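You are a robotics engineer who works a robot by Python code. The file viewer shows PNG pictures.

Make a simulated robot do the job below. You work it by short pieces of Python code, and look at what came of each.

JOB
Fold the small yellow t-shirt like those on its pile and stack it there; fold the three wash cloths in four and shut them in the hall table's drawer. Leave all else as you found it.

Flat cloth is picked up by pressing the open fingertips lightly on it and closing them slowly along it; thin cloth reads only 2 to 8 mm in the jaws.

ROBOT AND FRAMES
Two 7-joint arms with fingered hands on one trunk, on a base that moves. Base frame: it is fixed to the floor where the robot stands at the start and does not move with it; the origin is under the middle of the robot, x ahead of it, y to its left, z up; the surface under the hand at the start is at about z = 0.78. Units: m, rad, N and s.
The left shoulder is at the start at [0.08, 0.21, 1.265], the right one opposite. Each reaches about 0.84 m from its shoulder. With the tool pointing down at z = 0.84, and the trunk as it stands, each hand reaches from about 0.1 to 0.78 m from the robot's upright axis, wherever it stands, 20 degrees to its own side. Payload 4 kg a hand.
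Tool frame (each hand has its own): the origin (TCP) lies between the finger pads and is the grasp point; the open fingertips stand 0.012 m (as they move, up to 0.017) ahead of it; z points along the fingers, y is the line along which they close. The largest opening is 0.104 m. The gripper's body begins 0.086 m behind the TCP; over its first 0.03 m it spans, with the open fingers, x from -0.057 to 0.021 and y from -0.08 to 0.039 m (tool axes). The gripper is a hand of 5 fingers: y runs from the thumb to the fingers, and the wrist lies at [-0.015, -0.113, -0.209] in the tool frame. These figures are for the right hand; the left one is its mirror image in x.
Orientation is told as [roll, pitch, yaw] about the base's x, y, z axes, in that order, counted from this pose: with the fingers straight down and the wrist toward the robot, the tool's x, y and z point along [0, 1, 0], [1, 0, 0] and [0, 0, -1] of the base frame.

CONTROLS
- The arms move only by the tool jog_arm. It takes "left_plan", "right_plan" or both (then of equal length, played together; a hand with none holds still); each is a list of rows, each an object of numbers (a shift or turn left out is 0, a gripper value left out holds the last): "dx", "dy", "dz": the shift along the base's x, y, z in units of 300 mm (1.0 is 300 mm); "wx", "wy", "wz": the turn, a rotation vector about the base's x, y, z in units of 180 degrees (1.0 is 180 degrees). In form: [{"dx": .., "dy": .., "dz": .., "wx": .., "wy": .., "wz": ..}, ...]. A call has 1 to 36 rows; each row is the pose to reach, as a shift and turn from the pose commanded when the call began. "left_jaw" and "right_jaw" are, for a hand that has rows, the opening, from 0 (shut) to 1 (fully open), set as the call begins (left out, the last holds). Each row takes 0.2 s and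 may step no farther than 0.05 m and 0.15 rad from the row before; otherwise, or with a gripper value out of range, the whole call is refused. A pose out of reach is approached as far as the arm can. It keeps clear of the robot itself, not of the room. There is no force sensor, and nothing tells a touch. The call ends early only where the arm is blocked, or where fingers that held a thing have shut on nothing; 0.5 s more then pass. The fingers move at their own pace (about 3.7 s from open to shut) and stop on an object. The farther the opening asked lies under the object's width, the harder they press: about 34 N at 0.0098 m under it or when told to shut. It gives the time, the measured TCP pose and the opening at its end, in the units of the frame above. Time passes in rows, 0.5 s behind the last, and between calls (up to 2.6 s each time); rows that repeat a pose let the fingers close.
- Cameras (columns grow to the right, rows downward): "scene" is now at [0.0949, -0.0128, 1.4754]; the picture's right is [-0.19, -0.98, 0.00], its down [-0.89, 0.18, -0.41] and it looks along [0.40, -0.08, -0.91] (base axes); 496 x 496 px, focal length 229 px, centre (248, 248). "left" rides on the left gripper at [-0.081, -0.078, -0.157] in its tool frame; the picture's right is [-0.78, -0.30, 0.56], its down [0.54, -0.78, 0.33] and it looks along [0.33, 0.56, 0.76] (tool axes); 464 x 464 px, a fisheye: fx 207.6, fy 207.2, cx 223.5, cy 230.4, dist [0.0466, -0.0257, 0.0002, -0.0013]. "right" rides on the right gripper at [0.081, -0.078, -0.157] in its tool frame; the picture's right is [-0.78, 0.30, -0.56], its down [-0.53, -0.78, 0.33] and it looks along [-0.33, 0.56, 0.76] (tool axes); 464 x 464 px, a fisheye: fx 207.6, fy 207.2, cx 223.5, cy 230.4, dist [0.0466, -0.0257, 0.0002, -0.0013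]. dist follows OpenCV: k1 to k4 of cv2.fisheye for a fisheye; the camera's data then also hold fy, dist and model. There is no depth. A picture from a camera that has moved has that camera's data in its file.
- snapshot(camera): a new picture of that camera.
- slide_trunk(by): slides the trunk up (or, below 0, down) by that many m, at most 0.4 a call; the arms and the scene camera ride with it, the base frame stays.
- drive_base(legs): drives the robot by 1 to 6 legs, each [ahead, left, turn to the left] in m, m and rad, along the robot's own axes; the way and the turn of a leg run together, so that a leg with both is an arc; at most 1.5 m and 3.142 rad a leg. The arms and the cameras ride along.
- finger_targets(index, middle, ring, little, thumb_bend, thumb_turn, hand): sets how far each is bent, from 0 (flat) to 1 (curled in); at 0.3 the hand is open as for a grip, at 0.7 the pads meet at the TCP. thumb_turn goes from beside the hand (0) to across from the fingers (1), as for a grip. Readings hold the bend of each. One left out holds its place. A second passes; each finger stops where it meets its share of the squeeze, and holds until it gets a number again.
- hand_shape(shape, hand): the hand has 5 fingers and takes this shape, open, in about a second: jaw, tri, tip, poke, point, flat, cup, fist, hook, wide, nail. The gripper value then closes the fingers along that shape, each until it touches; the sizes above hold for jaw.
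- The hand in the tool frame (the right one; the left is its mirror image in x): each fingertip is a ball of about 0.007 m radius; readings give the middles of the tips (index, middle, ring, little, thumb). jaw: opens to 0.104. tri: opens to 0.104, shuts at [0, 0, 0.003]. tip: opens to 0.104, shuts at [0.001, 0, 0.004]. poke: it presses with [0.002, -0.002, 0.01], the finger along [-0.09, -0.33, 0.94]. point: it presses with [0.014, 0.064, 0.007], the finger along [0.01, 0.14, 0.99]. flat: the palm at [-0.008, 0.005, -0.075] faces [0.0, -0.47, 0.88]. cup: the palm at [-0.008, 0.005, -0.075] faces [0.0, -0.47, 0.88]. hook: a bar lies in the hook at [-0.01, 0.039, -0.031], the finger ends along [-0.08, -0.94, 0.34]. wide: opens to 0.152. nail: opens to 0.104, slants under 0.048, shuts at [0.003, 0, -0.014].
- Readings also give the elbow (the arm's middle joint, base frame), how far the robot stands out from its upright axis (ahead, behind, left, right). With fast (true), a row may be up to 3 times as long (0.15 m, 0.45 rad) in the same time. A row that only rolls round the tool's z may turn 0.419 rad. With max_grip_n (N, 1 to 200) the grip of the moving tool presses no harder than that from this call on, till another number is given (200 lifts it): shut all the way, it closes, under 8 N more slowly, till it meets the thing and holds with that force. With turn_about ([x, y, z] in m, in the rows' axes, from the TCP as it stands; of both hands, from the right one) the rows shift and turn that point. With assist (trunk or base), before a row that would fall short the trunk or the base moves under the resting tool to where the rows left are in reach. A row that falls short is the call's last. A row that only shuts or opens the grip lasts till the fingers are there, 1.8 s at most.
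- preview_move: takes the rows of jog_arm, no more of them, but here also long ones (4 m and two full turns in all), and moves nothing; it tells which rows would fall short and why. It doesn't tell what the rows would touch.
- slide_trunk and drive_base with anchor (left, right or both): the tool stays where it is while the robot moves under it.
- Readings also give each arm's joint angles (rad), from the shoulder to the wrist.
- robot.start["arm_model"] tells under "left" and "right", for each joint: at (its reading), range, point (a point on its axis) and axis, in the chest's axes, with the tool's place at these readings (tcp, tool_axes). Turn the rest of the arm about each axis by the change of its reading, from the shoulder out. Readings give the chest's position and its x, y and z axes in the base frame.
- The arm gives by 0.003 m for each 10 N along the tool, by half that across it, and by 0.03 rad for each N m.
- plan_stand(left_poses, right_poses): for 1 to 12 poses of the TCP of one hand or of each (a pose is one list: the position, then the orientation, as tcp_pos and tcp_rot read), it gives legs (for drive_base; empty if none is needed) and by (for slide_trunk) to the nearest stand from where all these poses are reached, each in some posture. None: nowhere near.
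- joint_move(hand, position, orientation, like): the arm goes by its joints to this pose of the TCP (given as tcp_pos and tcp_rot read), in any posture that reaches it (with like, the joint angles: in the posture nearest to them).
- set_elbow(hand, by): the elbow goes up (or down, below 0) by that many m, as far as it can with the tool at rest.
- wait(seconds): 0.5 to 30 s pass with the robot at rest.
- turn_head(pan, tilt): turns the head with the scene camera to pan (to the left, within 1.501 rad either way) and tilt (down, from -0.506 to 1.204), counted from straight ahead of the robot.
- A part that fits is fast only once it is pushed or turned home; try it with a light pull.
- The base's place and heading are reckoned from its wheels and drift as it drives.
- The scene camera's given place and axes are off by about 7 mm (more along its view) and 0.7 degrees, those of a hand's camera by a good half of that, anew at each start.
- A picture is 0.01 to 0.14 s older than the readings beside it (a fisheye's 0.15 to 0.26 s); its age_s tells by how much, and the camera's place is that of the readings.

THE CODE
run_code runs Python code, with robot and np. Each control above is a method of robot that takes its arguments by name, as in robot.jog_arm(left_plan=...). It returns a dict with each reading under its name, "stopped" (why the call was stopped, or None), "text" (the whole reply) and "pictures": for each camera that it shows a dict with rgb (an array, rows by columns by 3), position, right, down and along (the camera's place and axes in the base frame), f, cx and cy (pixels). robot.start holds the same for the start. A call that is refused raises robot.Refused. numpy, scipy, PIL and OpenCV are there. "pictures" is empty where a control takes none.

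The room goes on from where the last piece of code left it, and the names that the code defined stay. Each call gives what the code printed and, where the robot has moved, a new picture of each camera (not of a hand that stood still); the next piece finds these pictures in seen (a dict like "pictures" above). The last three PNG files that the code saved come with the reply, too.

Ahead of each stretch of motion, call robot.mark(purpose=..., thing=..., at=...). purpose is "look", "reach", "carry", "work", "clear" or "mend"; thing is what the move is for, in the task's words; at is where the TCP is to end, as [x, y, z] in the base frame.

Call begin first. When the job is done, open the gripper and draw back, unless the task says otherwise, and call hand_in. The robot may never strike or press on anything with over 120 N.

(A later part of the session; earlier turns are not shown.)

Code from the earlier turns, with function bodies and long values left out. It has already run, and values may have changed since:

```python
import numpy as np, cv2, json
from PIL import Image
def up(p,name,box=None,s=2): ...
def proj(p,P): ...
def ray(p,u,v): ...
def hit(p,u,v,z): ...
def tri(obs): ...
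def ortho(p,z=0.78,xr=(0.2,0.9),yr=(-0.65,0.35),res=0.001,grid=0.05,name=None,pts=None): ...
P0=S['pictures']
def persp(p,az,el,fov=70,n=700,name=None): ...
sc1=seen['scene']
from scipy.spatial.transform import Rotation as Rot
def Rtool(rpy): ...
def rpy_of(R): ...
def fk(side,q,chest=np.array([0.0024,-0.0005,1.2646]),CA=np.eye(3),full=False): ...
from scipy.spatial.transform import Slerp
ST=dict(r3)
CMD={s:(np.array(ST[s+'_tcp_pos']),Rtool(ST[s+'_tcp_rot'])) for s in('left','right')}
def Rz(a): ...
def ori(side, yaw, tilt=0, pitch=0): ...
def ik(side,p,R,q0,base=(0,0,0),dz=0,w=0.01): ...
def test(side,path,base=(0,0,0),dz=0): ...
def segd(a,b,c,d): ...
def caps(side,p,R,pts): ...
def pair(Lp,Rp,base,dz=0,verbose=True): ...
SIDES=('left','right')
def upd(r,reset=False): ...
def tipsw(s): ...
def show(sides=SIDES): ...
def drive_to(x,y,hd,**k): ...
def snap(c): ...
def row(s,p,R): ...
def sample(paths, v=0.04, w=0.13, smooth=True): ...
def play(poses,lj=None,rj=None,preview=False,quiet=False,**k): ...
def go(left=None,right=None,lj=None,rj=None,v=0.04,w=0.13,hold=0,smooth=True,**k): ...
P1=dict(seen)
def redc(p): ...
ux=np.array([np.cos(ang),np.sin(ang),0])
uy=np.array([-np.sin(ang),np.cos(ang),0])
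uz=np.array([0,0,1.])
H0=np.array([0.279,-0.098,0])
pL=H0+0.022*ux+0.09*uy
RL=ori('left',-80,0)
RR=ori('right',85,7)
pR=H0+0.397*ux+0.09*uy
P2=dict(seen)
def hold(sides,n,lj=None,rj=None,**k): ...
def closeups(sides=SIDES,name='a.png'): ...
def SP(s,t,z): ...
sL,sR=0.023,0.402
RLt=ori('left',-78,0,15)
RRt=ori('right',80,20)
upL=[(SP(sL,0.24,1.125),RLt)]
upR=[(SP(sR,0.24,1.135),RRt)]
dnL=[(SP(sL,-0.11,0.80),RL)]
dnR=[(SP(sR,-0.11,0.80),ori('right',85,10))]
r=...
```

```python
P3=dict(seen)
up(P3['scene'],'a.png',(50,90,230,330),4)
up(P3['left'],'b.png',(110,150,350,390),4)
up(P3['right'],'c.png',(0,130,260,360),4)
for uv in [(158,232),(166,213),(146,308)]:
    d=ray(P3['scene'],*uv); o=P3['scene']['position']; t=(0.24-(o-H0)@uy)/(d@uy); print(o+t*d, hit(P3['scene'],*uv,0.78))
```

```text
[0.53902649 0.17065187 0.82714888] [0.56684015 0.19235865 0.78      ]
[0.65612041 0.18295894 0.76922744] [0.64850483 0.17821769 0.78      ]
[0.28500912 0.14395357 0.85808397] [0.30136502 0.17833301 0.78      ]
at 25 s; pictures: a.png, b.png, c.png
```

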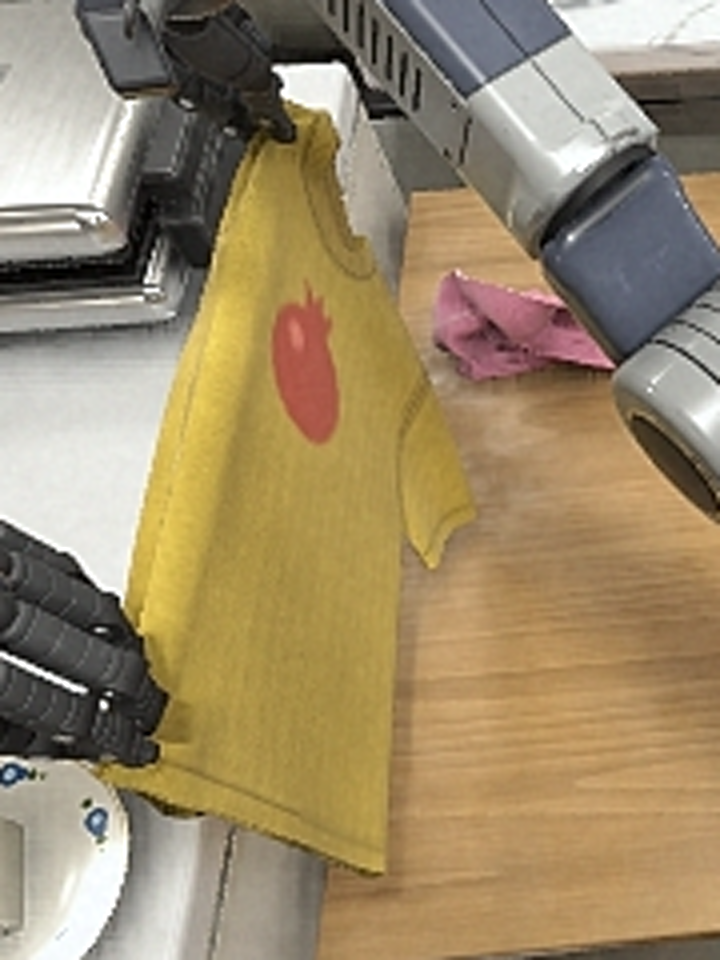

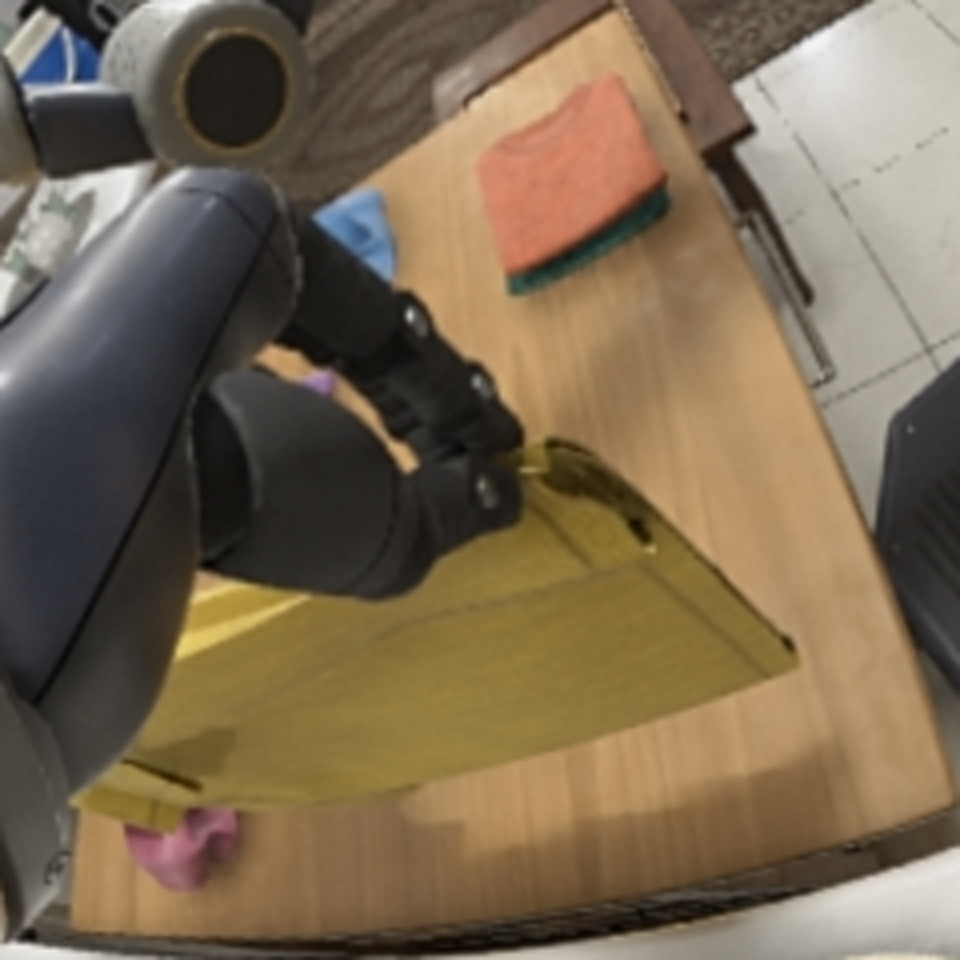

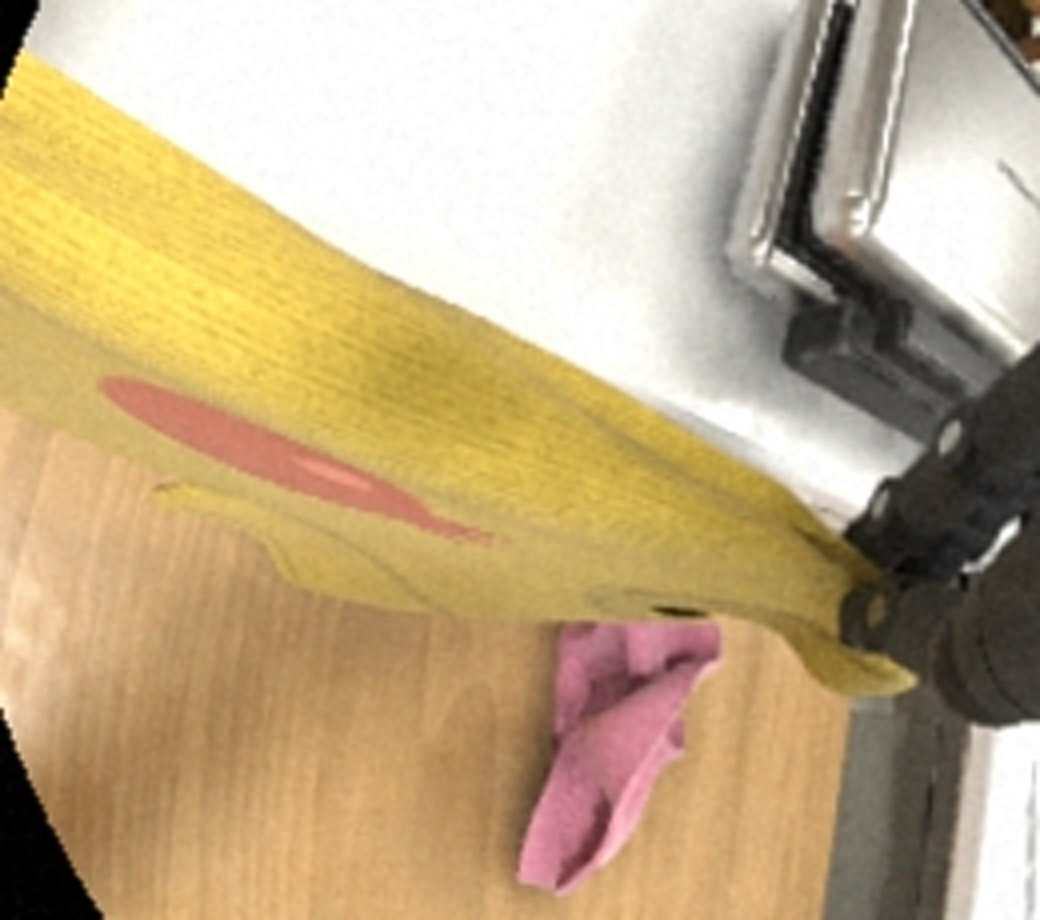

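```python
print(tri([(P3['scene'],50+432/4,90+568/4),(P3['right'],150/4,130+490/4)]))
print(tri([(P3['scene'],50+474/4,90+517/4),(P3['right'],295/4,130+590/4)]))
print('hem',tri([(P3['scene'],50+385/4,90+875/4),(P3['left'],110+800/4,150+662/4)]))
print('pile',tri([(P3['left'],110+508/4,150+275/4),(P1['right'],*proj(P1['right'],[0.472,-0.288,0.78])),(P0['right'],*proj(P0['right'],[0.475,-0.285,0.80]))]))
print('pile near',tri([(P3['left'],110+665/4,150+175/4),(P2['left'],120+300/4,465/4),(P0['right'],125+150/6,255+755/6)]))
print('handle L',tri([(P2['left'],120+632/4,797/4),(P3['left'],110+830/4,150+378/4),(sc1,130+604/4,260+312/4)]))
print('handle R',tri([(P2['left'],120+482/4,545/4),(P3['left'],110+748/4,150+213/4),(P3['scene'],304,323)]))
```

```text
(array([0.51582164, 0.15057673, 0.86817715]), [0.0016, 0.0016])
(array([0.59978727, 0.14446692, 0.81831316]), [0.0056, 0.0056])
hem (array([0.27518246, 0.13412125, 0.87645782]), [0.004, 0.004])
pile (array([ 0.47301395, -0.28046217,  0.80844359]), [0.002, 0.0015, 0.0022])
pile near (array([ 0.30555805, -0.30435062,  0.81068829]), [0.0042, 0.0016, 0.0055])
handle L (array([ 0.2481345 , -0.13058063,  0.69392103]), [0.0033, 0.0012, 0.0033])
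handle R (array([ 0.26937761, -0.31056107,  0.71255446]), [0.0059, 0.0052, 0.005])
at 25 s; pictures: none, as the robot has not moved
```

```python
robot.mark(purpose="work",thing="small yellow t-shirt",at=list(SP(sR,-0.11,0.803)))
RRe=ori('right',85,10,10); RLe=ori('left',-80,0,0)
r=go(left=[(SP(sL,0.222,1.088),RLt),(SP(sL,0.15,1.045),ori('left',-78,0,10)),(SP(sL,-0.11,0.803),RLe)],
     right=[(SP(sR,0.222,1.095),RRt),(SP(sR,0.15,1.05),ori('right',81,18)),(SP(sR,-0.11,0.803),RRe)],v=0.022)
```

```text
t 30.0 stopped None base [0.0575, -0.1437, 0.392] chest z 1.2644
  left [ 0.3121 -0.205   0.8041] dev mm [-1.3 -0.   1.1] rot dev [-0.     0.002  0.   ] open 0.0 tip bottom z [0.7921 0.7931 0.7958 0.8092 0.7946] elb [0.15 0.17 1.  ]
  right [ 0.6888 -0.1652  0.8044] dev mm [-1.5  0.2  1.4] rot dev [ 0.004  0.001 -0.003] open 0.0 tip bottom z [0.793  0.7938 0.8009 0.8166 0.7917] elb [ 0.36 -0.3   1.  ]
at 30 s; pictures: scene, right, left
```

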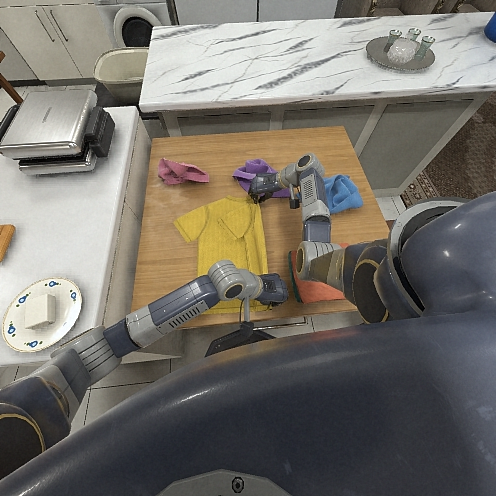

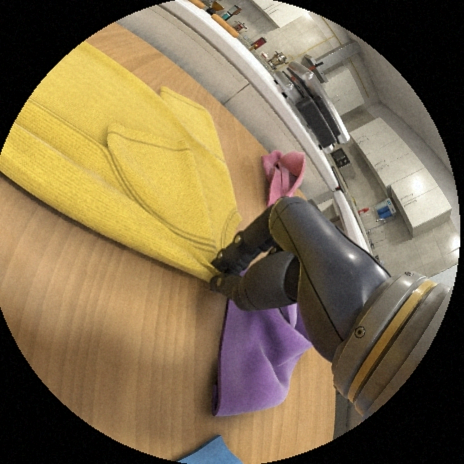

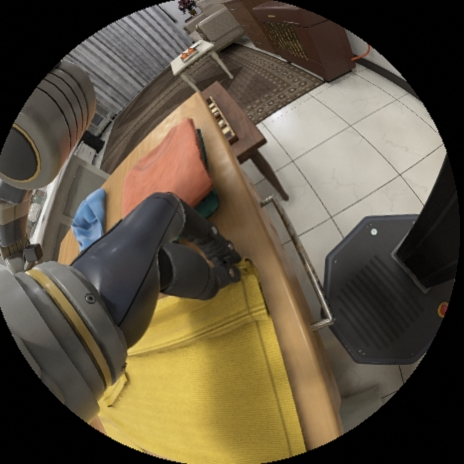

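```python
robot.mark(purpose="clear",thing="small yellow t-shirt",at=list(SP(0.34,0.12,0.90)))
r=hold(SIDES,1,0.35,0.35,quiet=True)
r=go(left=[(SP(sL,-0.113,0.85),RLe),(SP(0.02,0.10,0.90),RL)],right=[(SP(sR,-0.113,0.85),RRe),(SP(0.33,0.15,0.90),RR)],v=[0.025,0.04])
P4={c:snap(c) for c in('scene','left','right')}
ortho(P4['scene'],xr=(0.2,0.8),yr=(-0.35,0.3),res=0.00075,name='a.png')
ortho(P4['right'],xr=(0.2,0.8),yr=(-0.35,0.3),res=0.00075,name='b.png')
ortho(P4['left'],xr=(0.2,0.8),yr=(-0.35,0.3),res=0.00075,name='c.png')
```

```text
t 34.4 stopped None base [0.0574, -0.1437, 0.392] chest z 1.2641
  left [0.2871 0.0044 0.9011] dev mm [-1.3  0.9  1.1] rot dev [-0.003  0.001  0.   ] open 0.0372 tip bottom z [0.8899 0.8908 0.8939 0.9066 0.8914] elb [0.04 0.29 1.05]
  right [0.5899 0.0862 0.901 ] dev mm [-1.6  0.5  1. ] rot dev [-0.    -0.002  0.003] open 0.0358 tip bottom z [0.8894 0.8917 0.8981 0.9111 0.8907] elb [ 0.35 -0.21  1.01]
at 34 s; pictures: scene, right, left, a.png, b.png, c.png
```

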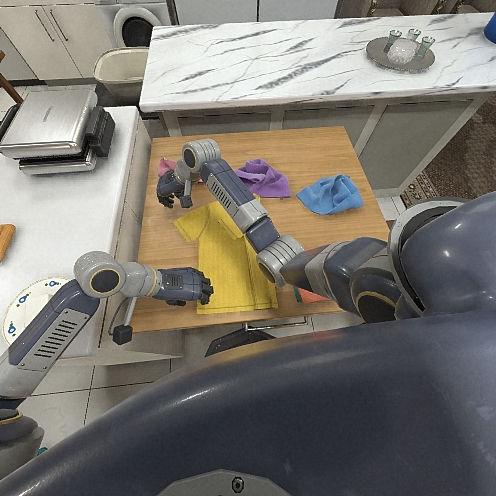

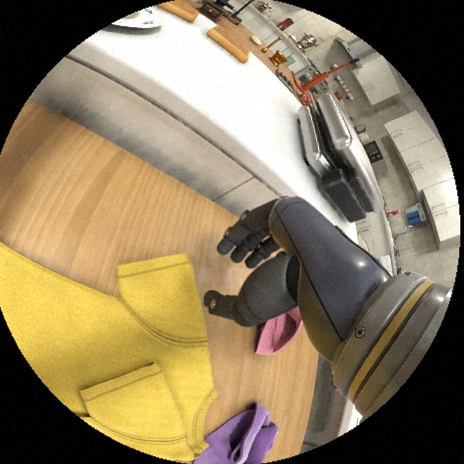

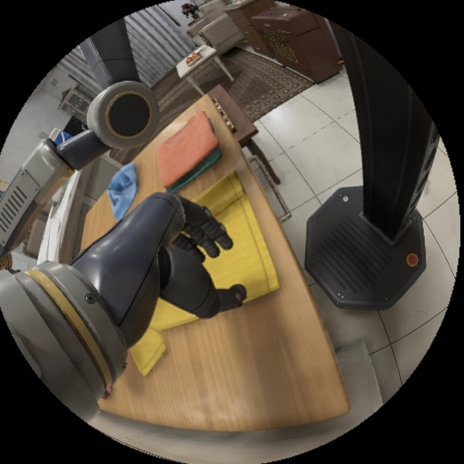

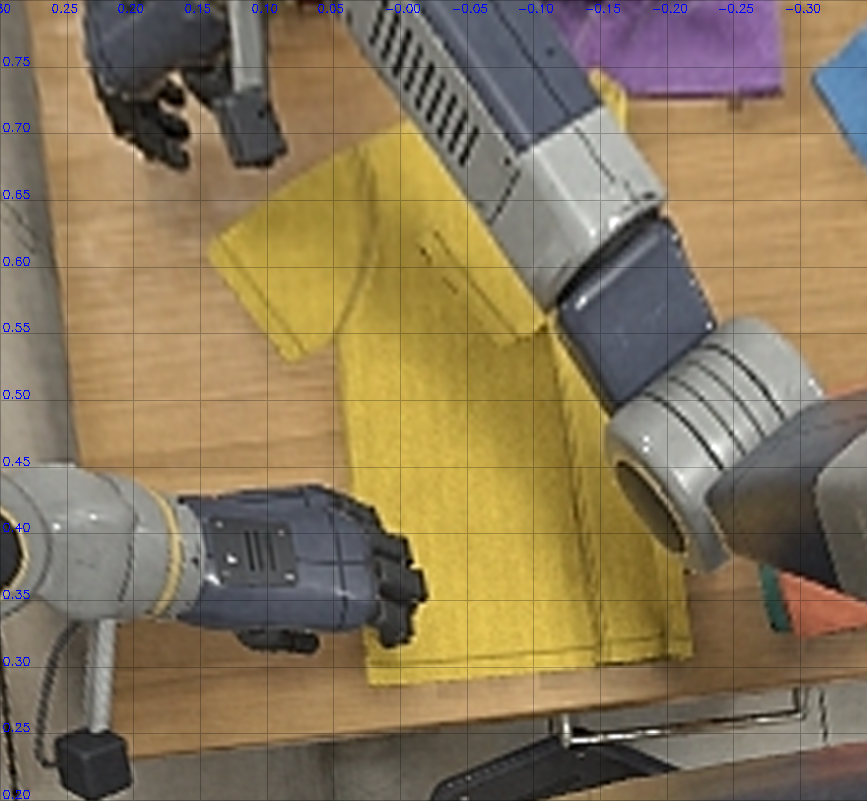

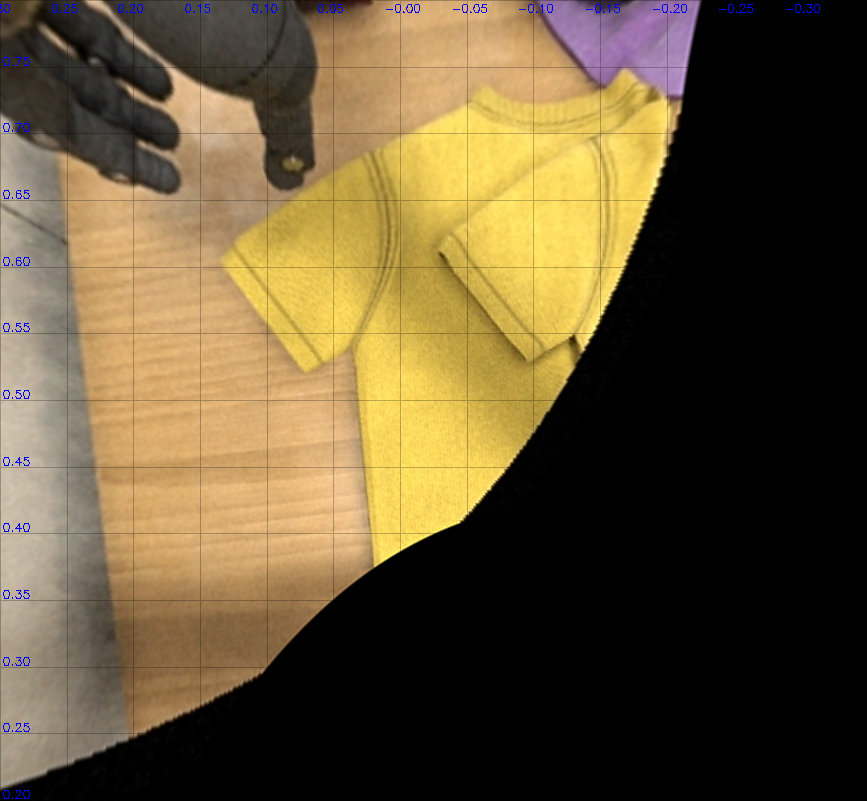

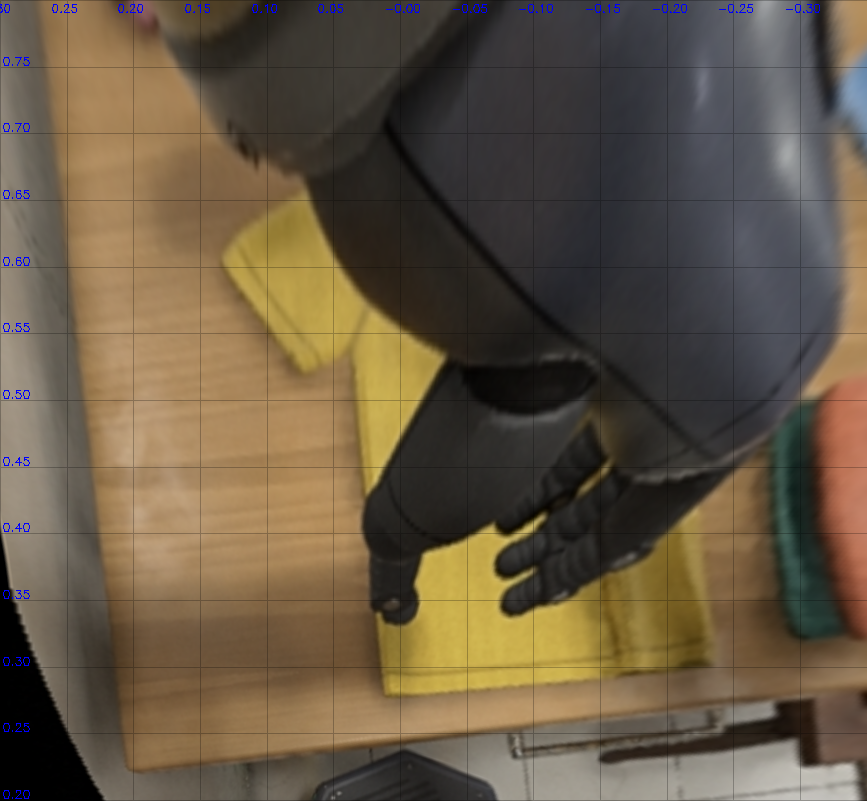

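```python
ang=np.radians(4.4); ux=np.array([np.cos(ang),np.sin(ang),0]); uy=np.array([-np.sin(ang),np.cos(ang),0])
H0=np.array([0.301,-0.227,0])
sL,sR=0.022,0.382
RL=ori('left',-84,0,-4); RR=ori('right',88,8,5)
robot.mark(purpose="reach",thing="small yellow t-shirt",at=list(SP(sR,0.014,0.792)))
r=go(left=[(SP(sL,0.04,0.87),RL),(SP(sL,0.014,0.825),RL)],right=[(SP(sR,0.04,0.87),RR),(SP(sR,0.014,0.825),RR)],lj=0.33,rj=0.33)
def local(side,name,z=0.785,c=None,rad=0.12,res=0.0004,pts=None,cam=None):
    p=snap(cam or side); c=ST[side+'_tcp_pos'] if c is None else c
    ortho(p,z=z,xr=(c[0]-rad,c[0]+rad),yr=(c[1]-rad,c[1]+rad),res=res,name=name,pts=tipsw(side) if pts is None else pts,grid=0.02); return p
local('left','a.png'); local('right','b.png')
```

```text
t 36.8 stopped None base [0.0575, -0.1437, 0.392] chest z 1.2643
  left [ 0.3207 -0.2113  0.8258] dev mm [-1.2  0.1  0.8] rot dev [-0.002 -0.    -0.004] open 0.0348 tip bottom z [0.8132 0.8132 0.8177 0.8292 0.8175] elb [0.2  0.16 1.01]
  right [ 0.679  -0.1835  0.8257] dev mm [-1.8  0.2  0.7] rot dev [ 0.001 -0.001 -0.   ] open 0.0343 tip bottom z [0.816  0.818  0.8248 0.8384 0.8134] elb [ 0.36 -0.3   1.  ]
at 37 s; pictures: scene, right, left, a.png, b.png
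```

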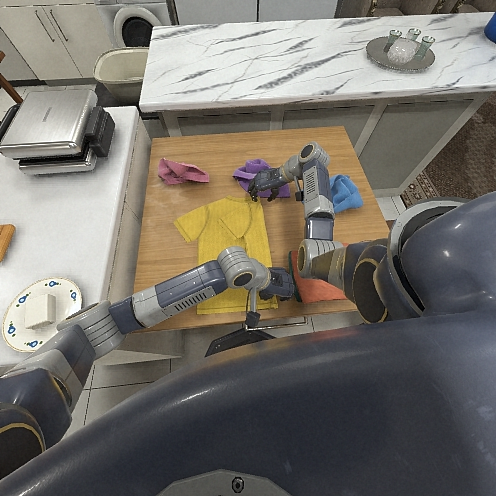

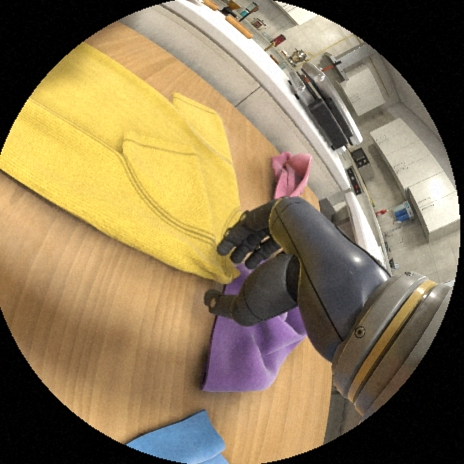

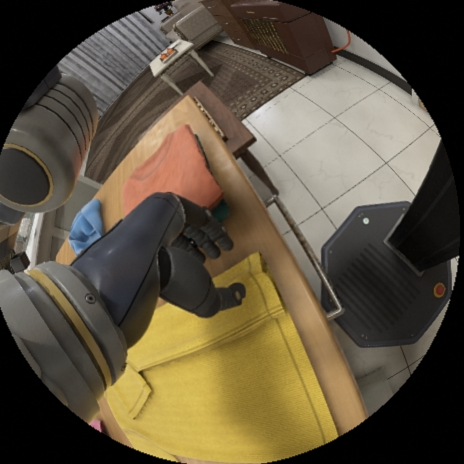

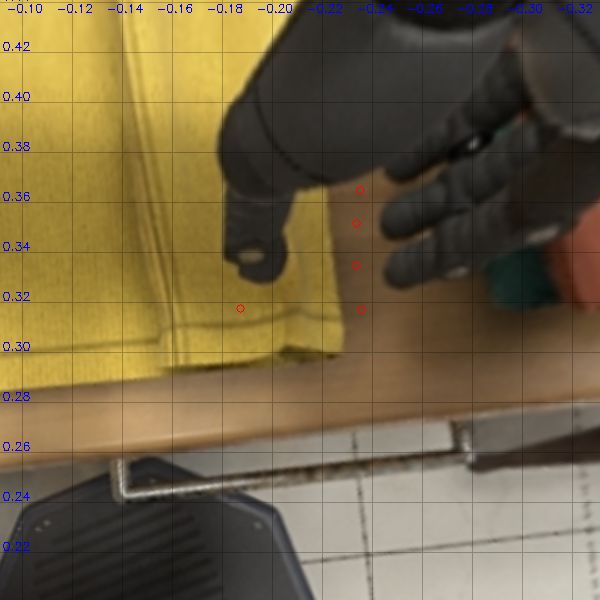

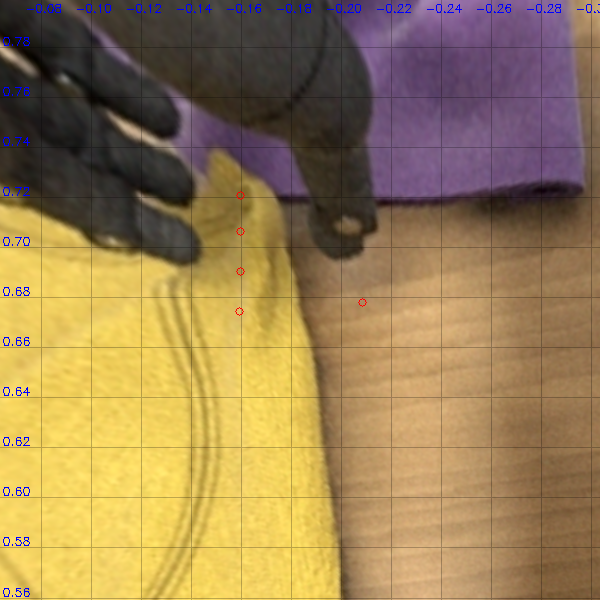

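```python
gL=SP(sL,0.015,0.790); gR=SP(sR-0.002,0.029,0.790)
r=go(left=[(gL+0.015*uz,RL),(gL,RL)],right=[(gR+0.015*uz,RR),(gR,RR)],v=[0.015,0.008])
r=hold(SIDES,2,0,0)
for s in SIDES: print(ST[s+'_fingertips'])
closeups()
```

```text
t 38.1 stopped None base [0.0574, -0.1437, 0.392] chest z 1.2645
  left [ 0.3207 -0.2109  0.7933] dev mm [-1.1 -0.5  3.3] rot dev [-0.007 -0.003 -0.002] open 0.0353 tip bottom z [0.7812 0.7808 0.7854 0.7969 0.7851] elb [0.19 0.16 1.01]
  right [ 0.6764 -0.1692  0.7949] dev mm [-1.3 -0.3  4.9] rot dev [-0.001 -0.005 -0.   ] open 0.0346 tip bottom z [0.7851 0.7872 0.7941 0.8077 0.7826] elb [ 0.36 -0.3   1.  ]
t 40.9 stopped None base [0.0575, -0.1437, 0.392] chest z 1.2643
  left [ 0.321  -0.21    0.7931] dev mm [-0.8  0.4  3.1] rot dev [-0.004 -0.002 -0.002] open 0.0 tip bottom z [0.7822 0.781  0.7858 0.7982 0.7842] elb [0.19 0.16 1.01]
  right [ 0.677  -0.1684  0.7952] dev mm [-0.7  0.5  5.2] rot dev [ 0.004 -0.005 -0.   ] open 0.0 tip bottom z [0.7825 0.7844 0.7923 0.8076 0.7832] elb [ 0.36 -0.3   1.  ]
[[-0.0058, 0.0013, 0.0038], [0.0114, 0.0015, 0.005], [0.0277, 0.0, 0.0004], [0.0419, 0.0016, -0.0121], [-0.0002, -0.0137, 0.0028]]
[[0.0055, 0.0067, 0.0056], [-0.0119, 0.0052, 0.0061], [-0.0278, 0.0001, -0.0001], [-0.0434, 0.0026, -0.0131], [0.0004, -0.0094, 0.0041]]
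at 41 s; pictures: scene, right, left, a.png
```

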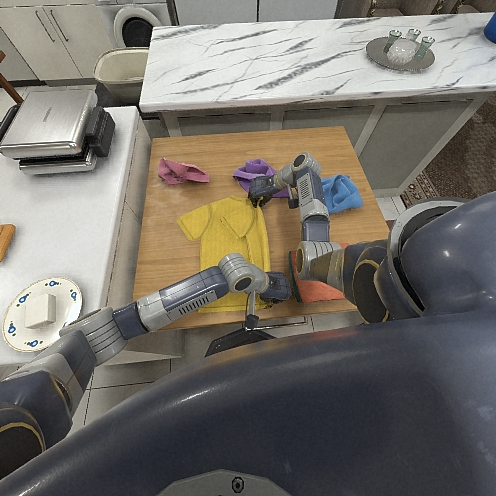

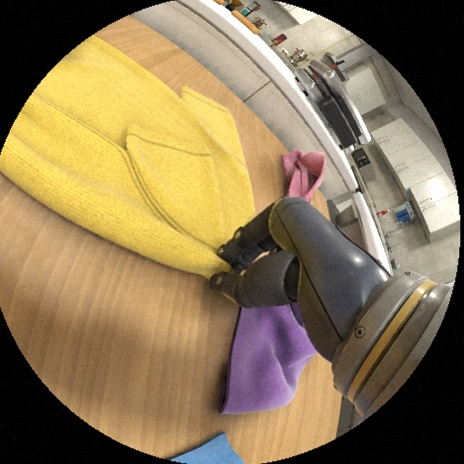

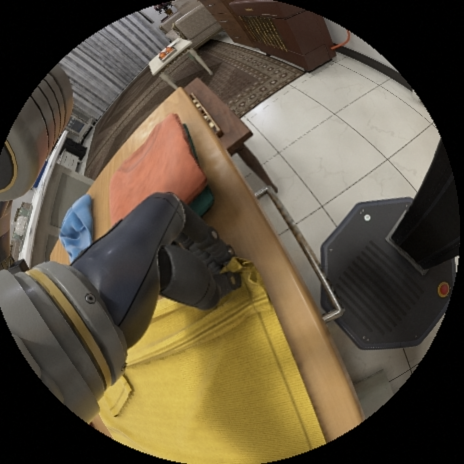

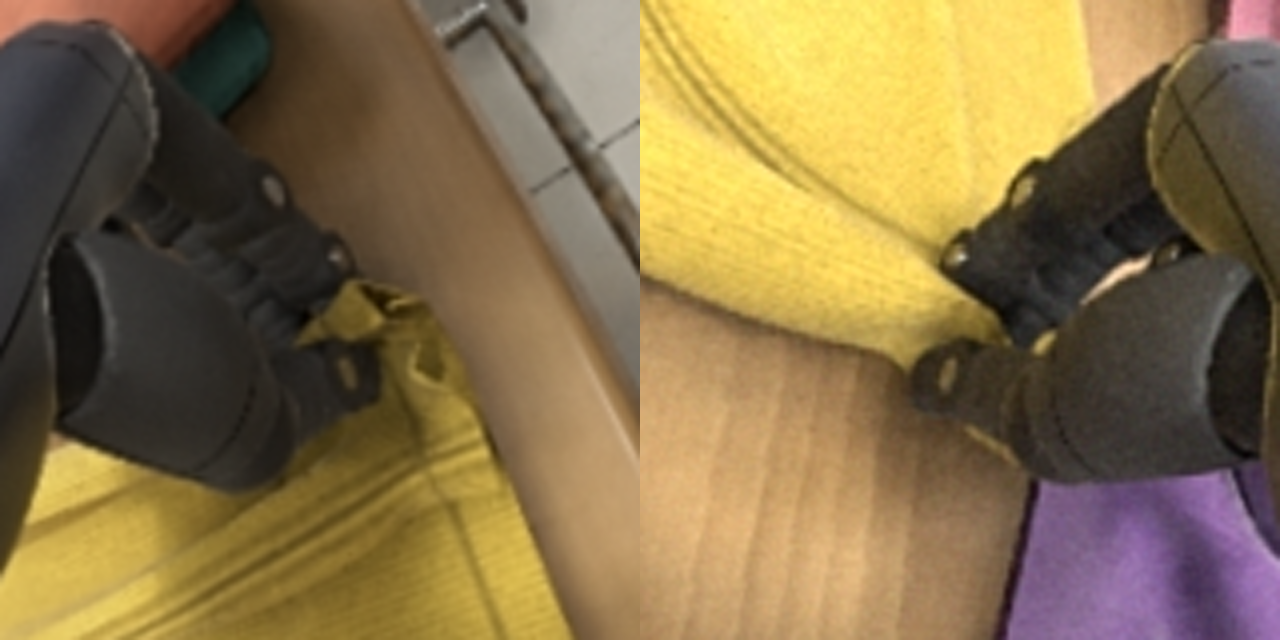

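```python
sc=snap('scene'); ortho(sc,xr=(0.2,0.8),yr=(-0.35,0.3),res=0.00075,name='a.png')
def arc(p0,p1,h,z1,R0_,R1_,n=8,shape=0.85):
    out=[]; sl=Slerp([0,1],Rot.from_matrix([R0_,R1_]))
    for u in np.linspace(0,1,n+1)[1:]:
        f=0.5*u+0.5*(1-np.cos(np.pi*u))/2
        p=p0+(p1-p0)*f; p[2]=p0[2]+(z1-p0[2])*u+h*np.sin(np.pi*u)**shape
        out.append((p,sl(u).as_matrix()))
    return out
d6=np.array([-np.sin(np.radians(5.5)),np.cos(np.radians(5.5)),0])
eL=gL+0.312*d6; eR=gR+0.312*d6+0.002*ux
aL=arc(gL,eL,0.115,0.806,RL,ori('left',-80,0,0)); aR=arc(gR,eR,0.115,0.808,RR,ori('right',80,20,0))
print(eL,eR)
r=go(left=aL,right=aR,v=0.02,preview=True)
if 'every row is in reach' in r['text']:
    robot.mark(purpose="work",thing="small yellow t-shirt",at=list(aR[-1][0]))
    r=go(left=aL,right=aR,v=0.02)
    ortho(snap('scene'),xr=(0.2,0.8),yr=(-0.35,0.3),res=0.00075,name='b.png')
```

```text
[0.2918805  0.10020722 0.79      ] [0.64974542 0.14178481 0.79      ]
21 rows: every row is in reach
left fingertips at the last pose, as now bent (base frame): [[0.284, 0.099, 0.803], [0.301, 0.102, 0.802], [0.318, 0.106, 0.806], [0.332, 0.106, 0.818], [0.288, 0.115, 0.804]]
right fingertips at the last pose, as now bent (base frame): [[0.645, 0.15, 0.802], [0.662, 0.146, 0.808], [0.674, 0.138, 0.818], [0.684, 0.138, 0.836], [0.648, 0.133, 0.805]]
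t 47.1 stopped None base [0.0574, -0.1437, 0.392] chest z 1.2649
  left [0.2906 0.1009 0.8064] dev mm [-1.3  0.7  0.4] rot dev [ 0.003  0.008 -0.002] open 0.0 tip bottom z [0.7956 0.7943 0.7988 0.8112 0.7966] elb [-0.01  0.27  1.04]
  right [0.648  0.1422 0.8094] dev mm [-1.7  0.4  1.4] rot dev [ 0.002 -0.004  0.002] open 0.0 tip bottom z [0.7955 0.8008 0.8121 0.8297 0.7984] elb [ 0.36 -0.18  1.04]
at 47 s; pictures: scene, right, left, a.png, b.png
```

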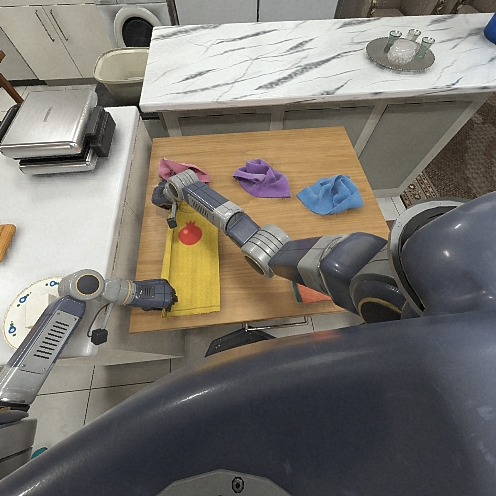

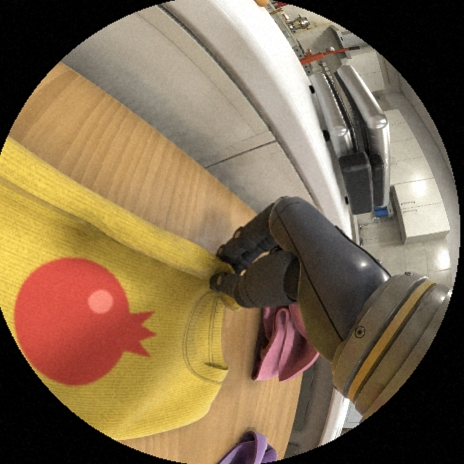

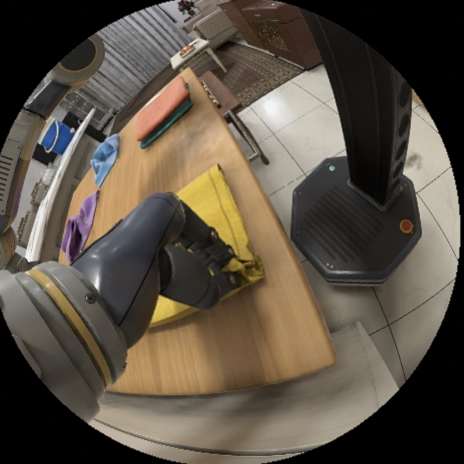

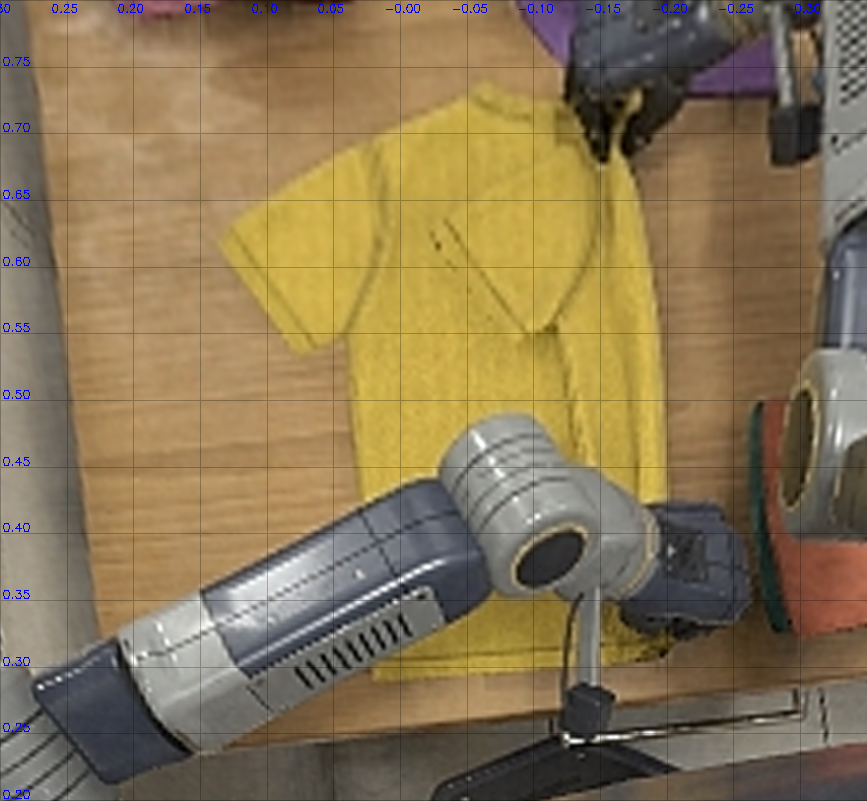

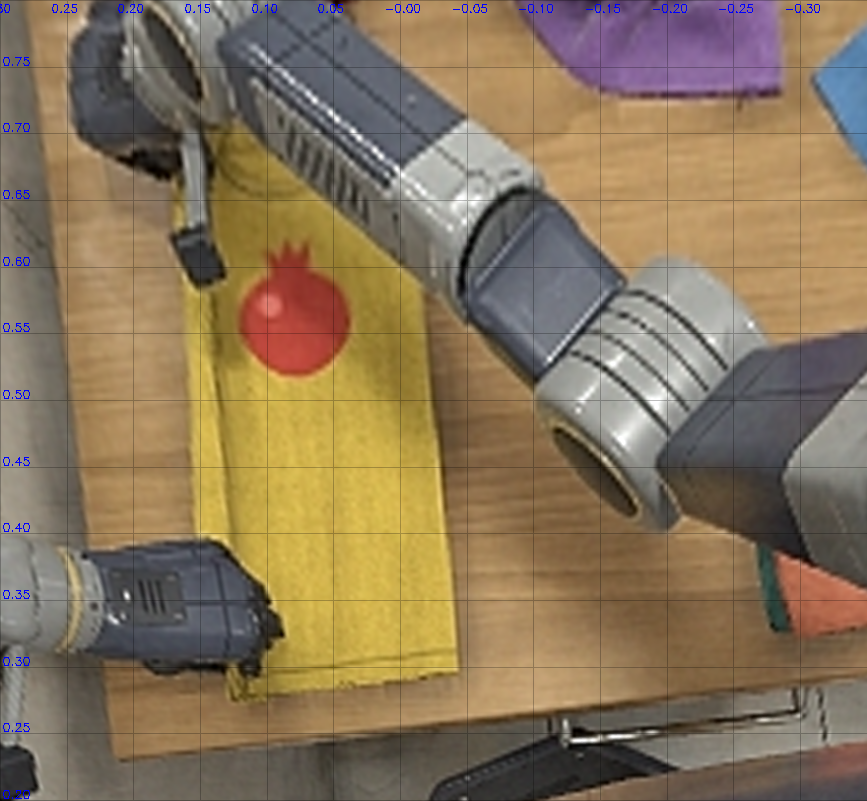

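```python
P5={c:snap(c) for c in('scene','left','right')}
up(P5['left'],'a.png',(130,140,310,340),5)
ortho(P5['right'],z=0.79,xr=(0.4,0.8),yr=(-0.1,0.25),res=0.0005,name='b.png',pts=tipsw('right'))
ortho(P5['left'],z=0.785,xr=(0.22,0.55),yr=(-0.1,0.25),res=0.0005,name='c.png',pts=tipsw('left'))
```

```text
at 48 s; pictures: a.png, b.png, c.png
```

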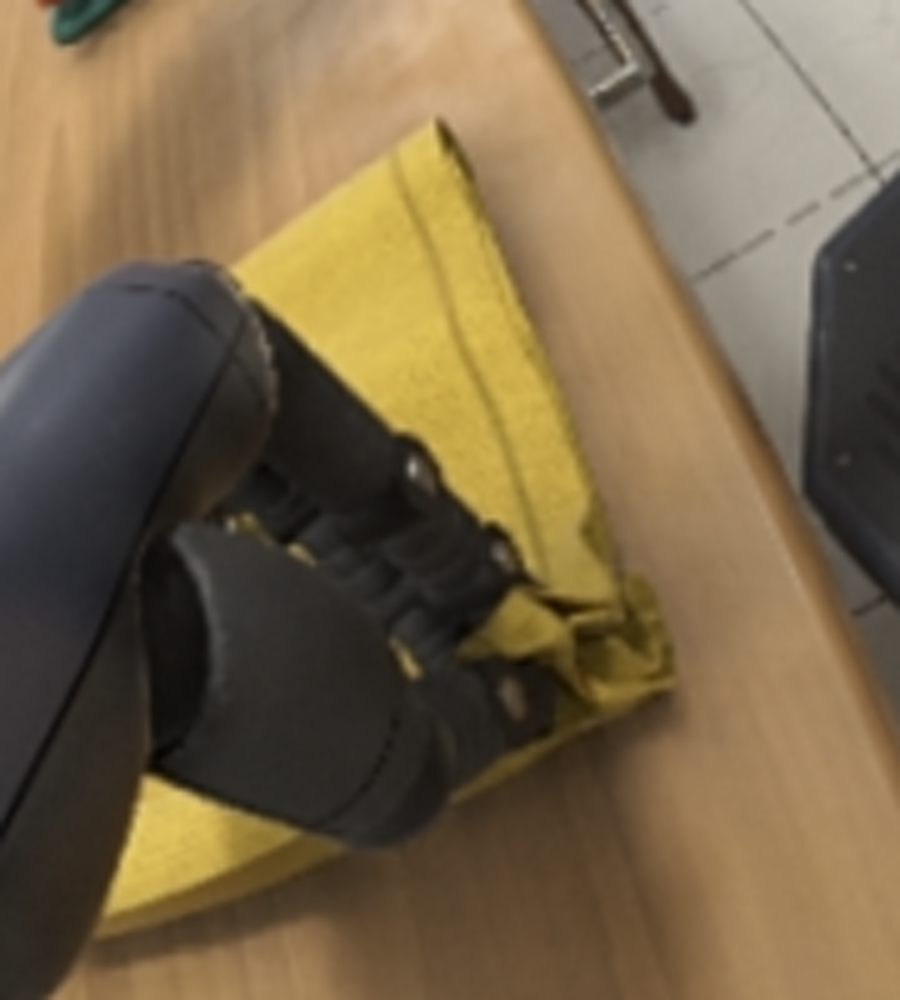

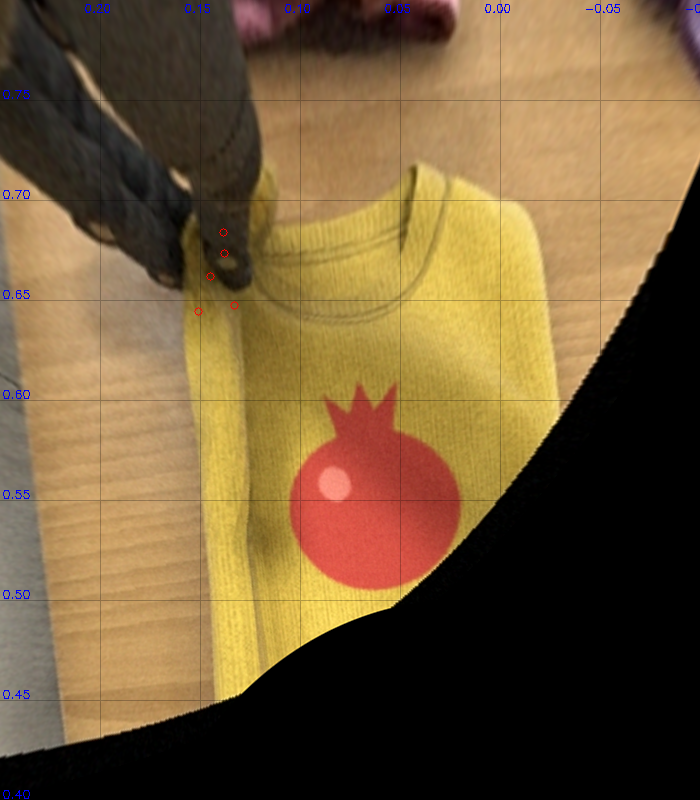

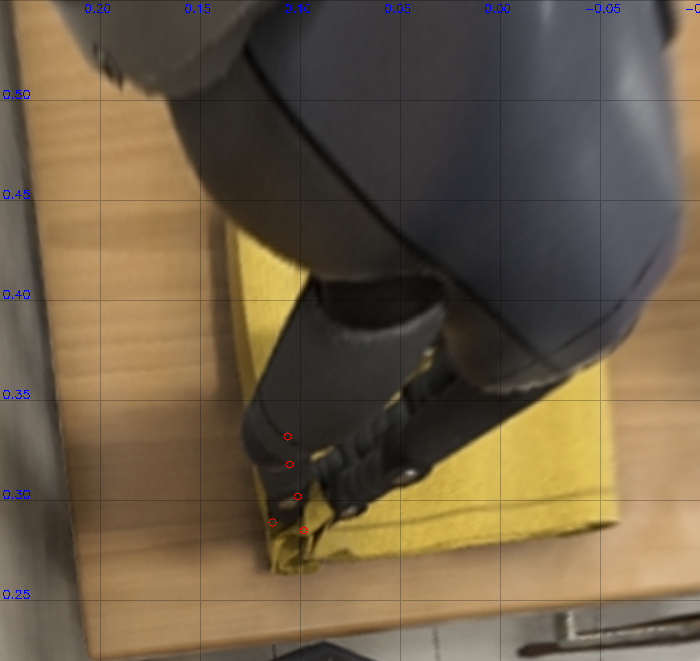

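```python
robot.mark(purpose="clear",thing="small yellow t-shirt",at=[0.58,0.0,0.92])
cL,cR=CMD['left'],CMD['right']
r=go(left=[(cL[0]+0.011*d6,None)],right=[(cR[0]+0.011*d6,None)],lj=0.33,rj=0.33,v=0.002,quiet=True)
cL,cR=CMD['left'],CMD['right']
r=go(left=[(cL[0]+0.05*uz,None),([0.40,0.14,0.93],ori('left',-35,0))],right=[(cR[0]+0.05*uz,None),([0.55,-0.06,0.93],ori('right',40,0))],v=[0.02,0.035])
P6={c:snap(c) for c in('scene','left','right')}
ortho(P6['scene'],z=0.79,xr=(0.22,0.8),yr=(-0.2,0.3),res=0.0007,name='a.png')
ortho(P6['right'],z=0.79,xr=(0.22,0.8),yr=(-0.2,0.3),res=0.0007,name='b.png')
ortho(P6['left'],z=0.79,xr=(0.22,0.8),yr=(-0.2,0.3),res=0.0007,name='c.png')
```

```text
t 52.9 stopped None base [0.0575, -0.1437, 0.392] chest z 1.265
  left [0.3975 0.14   0.9302] dev mm [-2.5  0.   0.2] rot dev [-0.005  0.001  0.002] open 0.0338 tip bottom z [0.9192 0.9191 0.9225 0.9348 0.9202] elb [0.03 0.29 1.05]
  right [ 0.5487 -0.0594  0.9315] dev mm [-1.3  0.6  1.5] rot dev [-0.003 -0.005 -0.002] open 0.035 tip bottom z [0.9205 0.9204 0.9239 0.9376 0.9217] elb [ 0.26 -0.27  0.97]
at 53 s; pictures: scene, right, left, a.png, b.png, c.png
```

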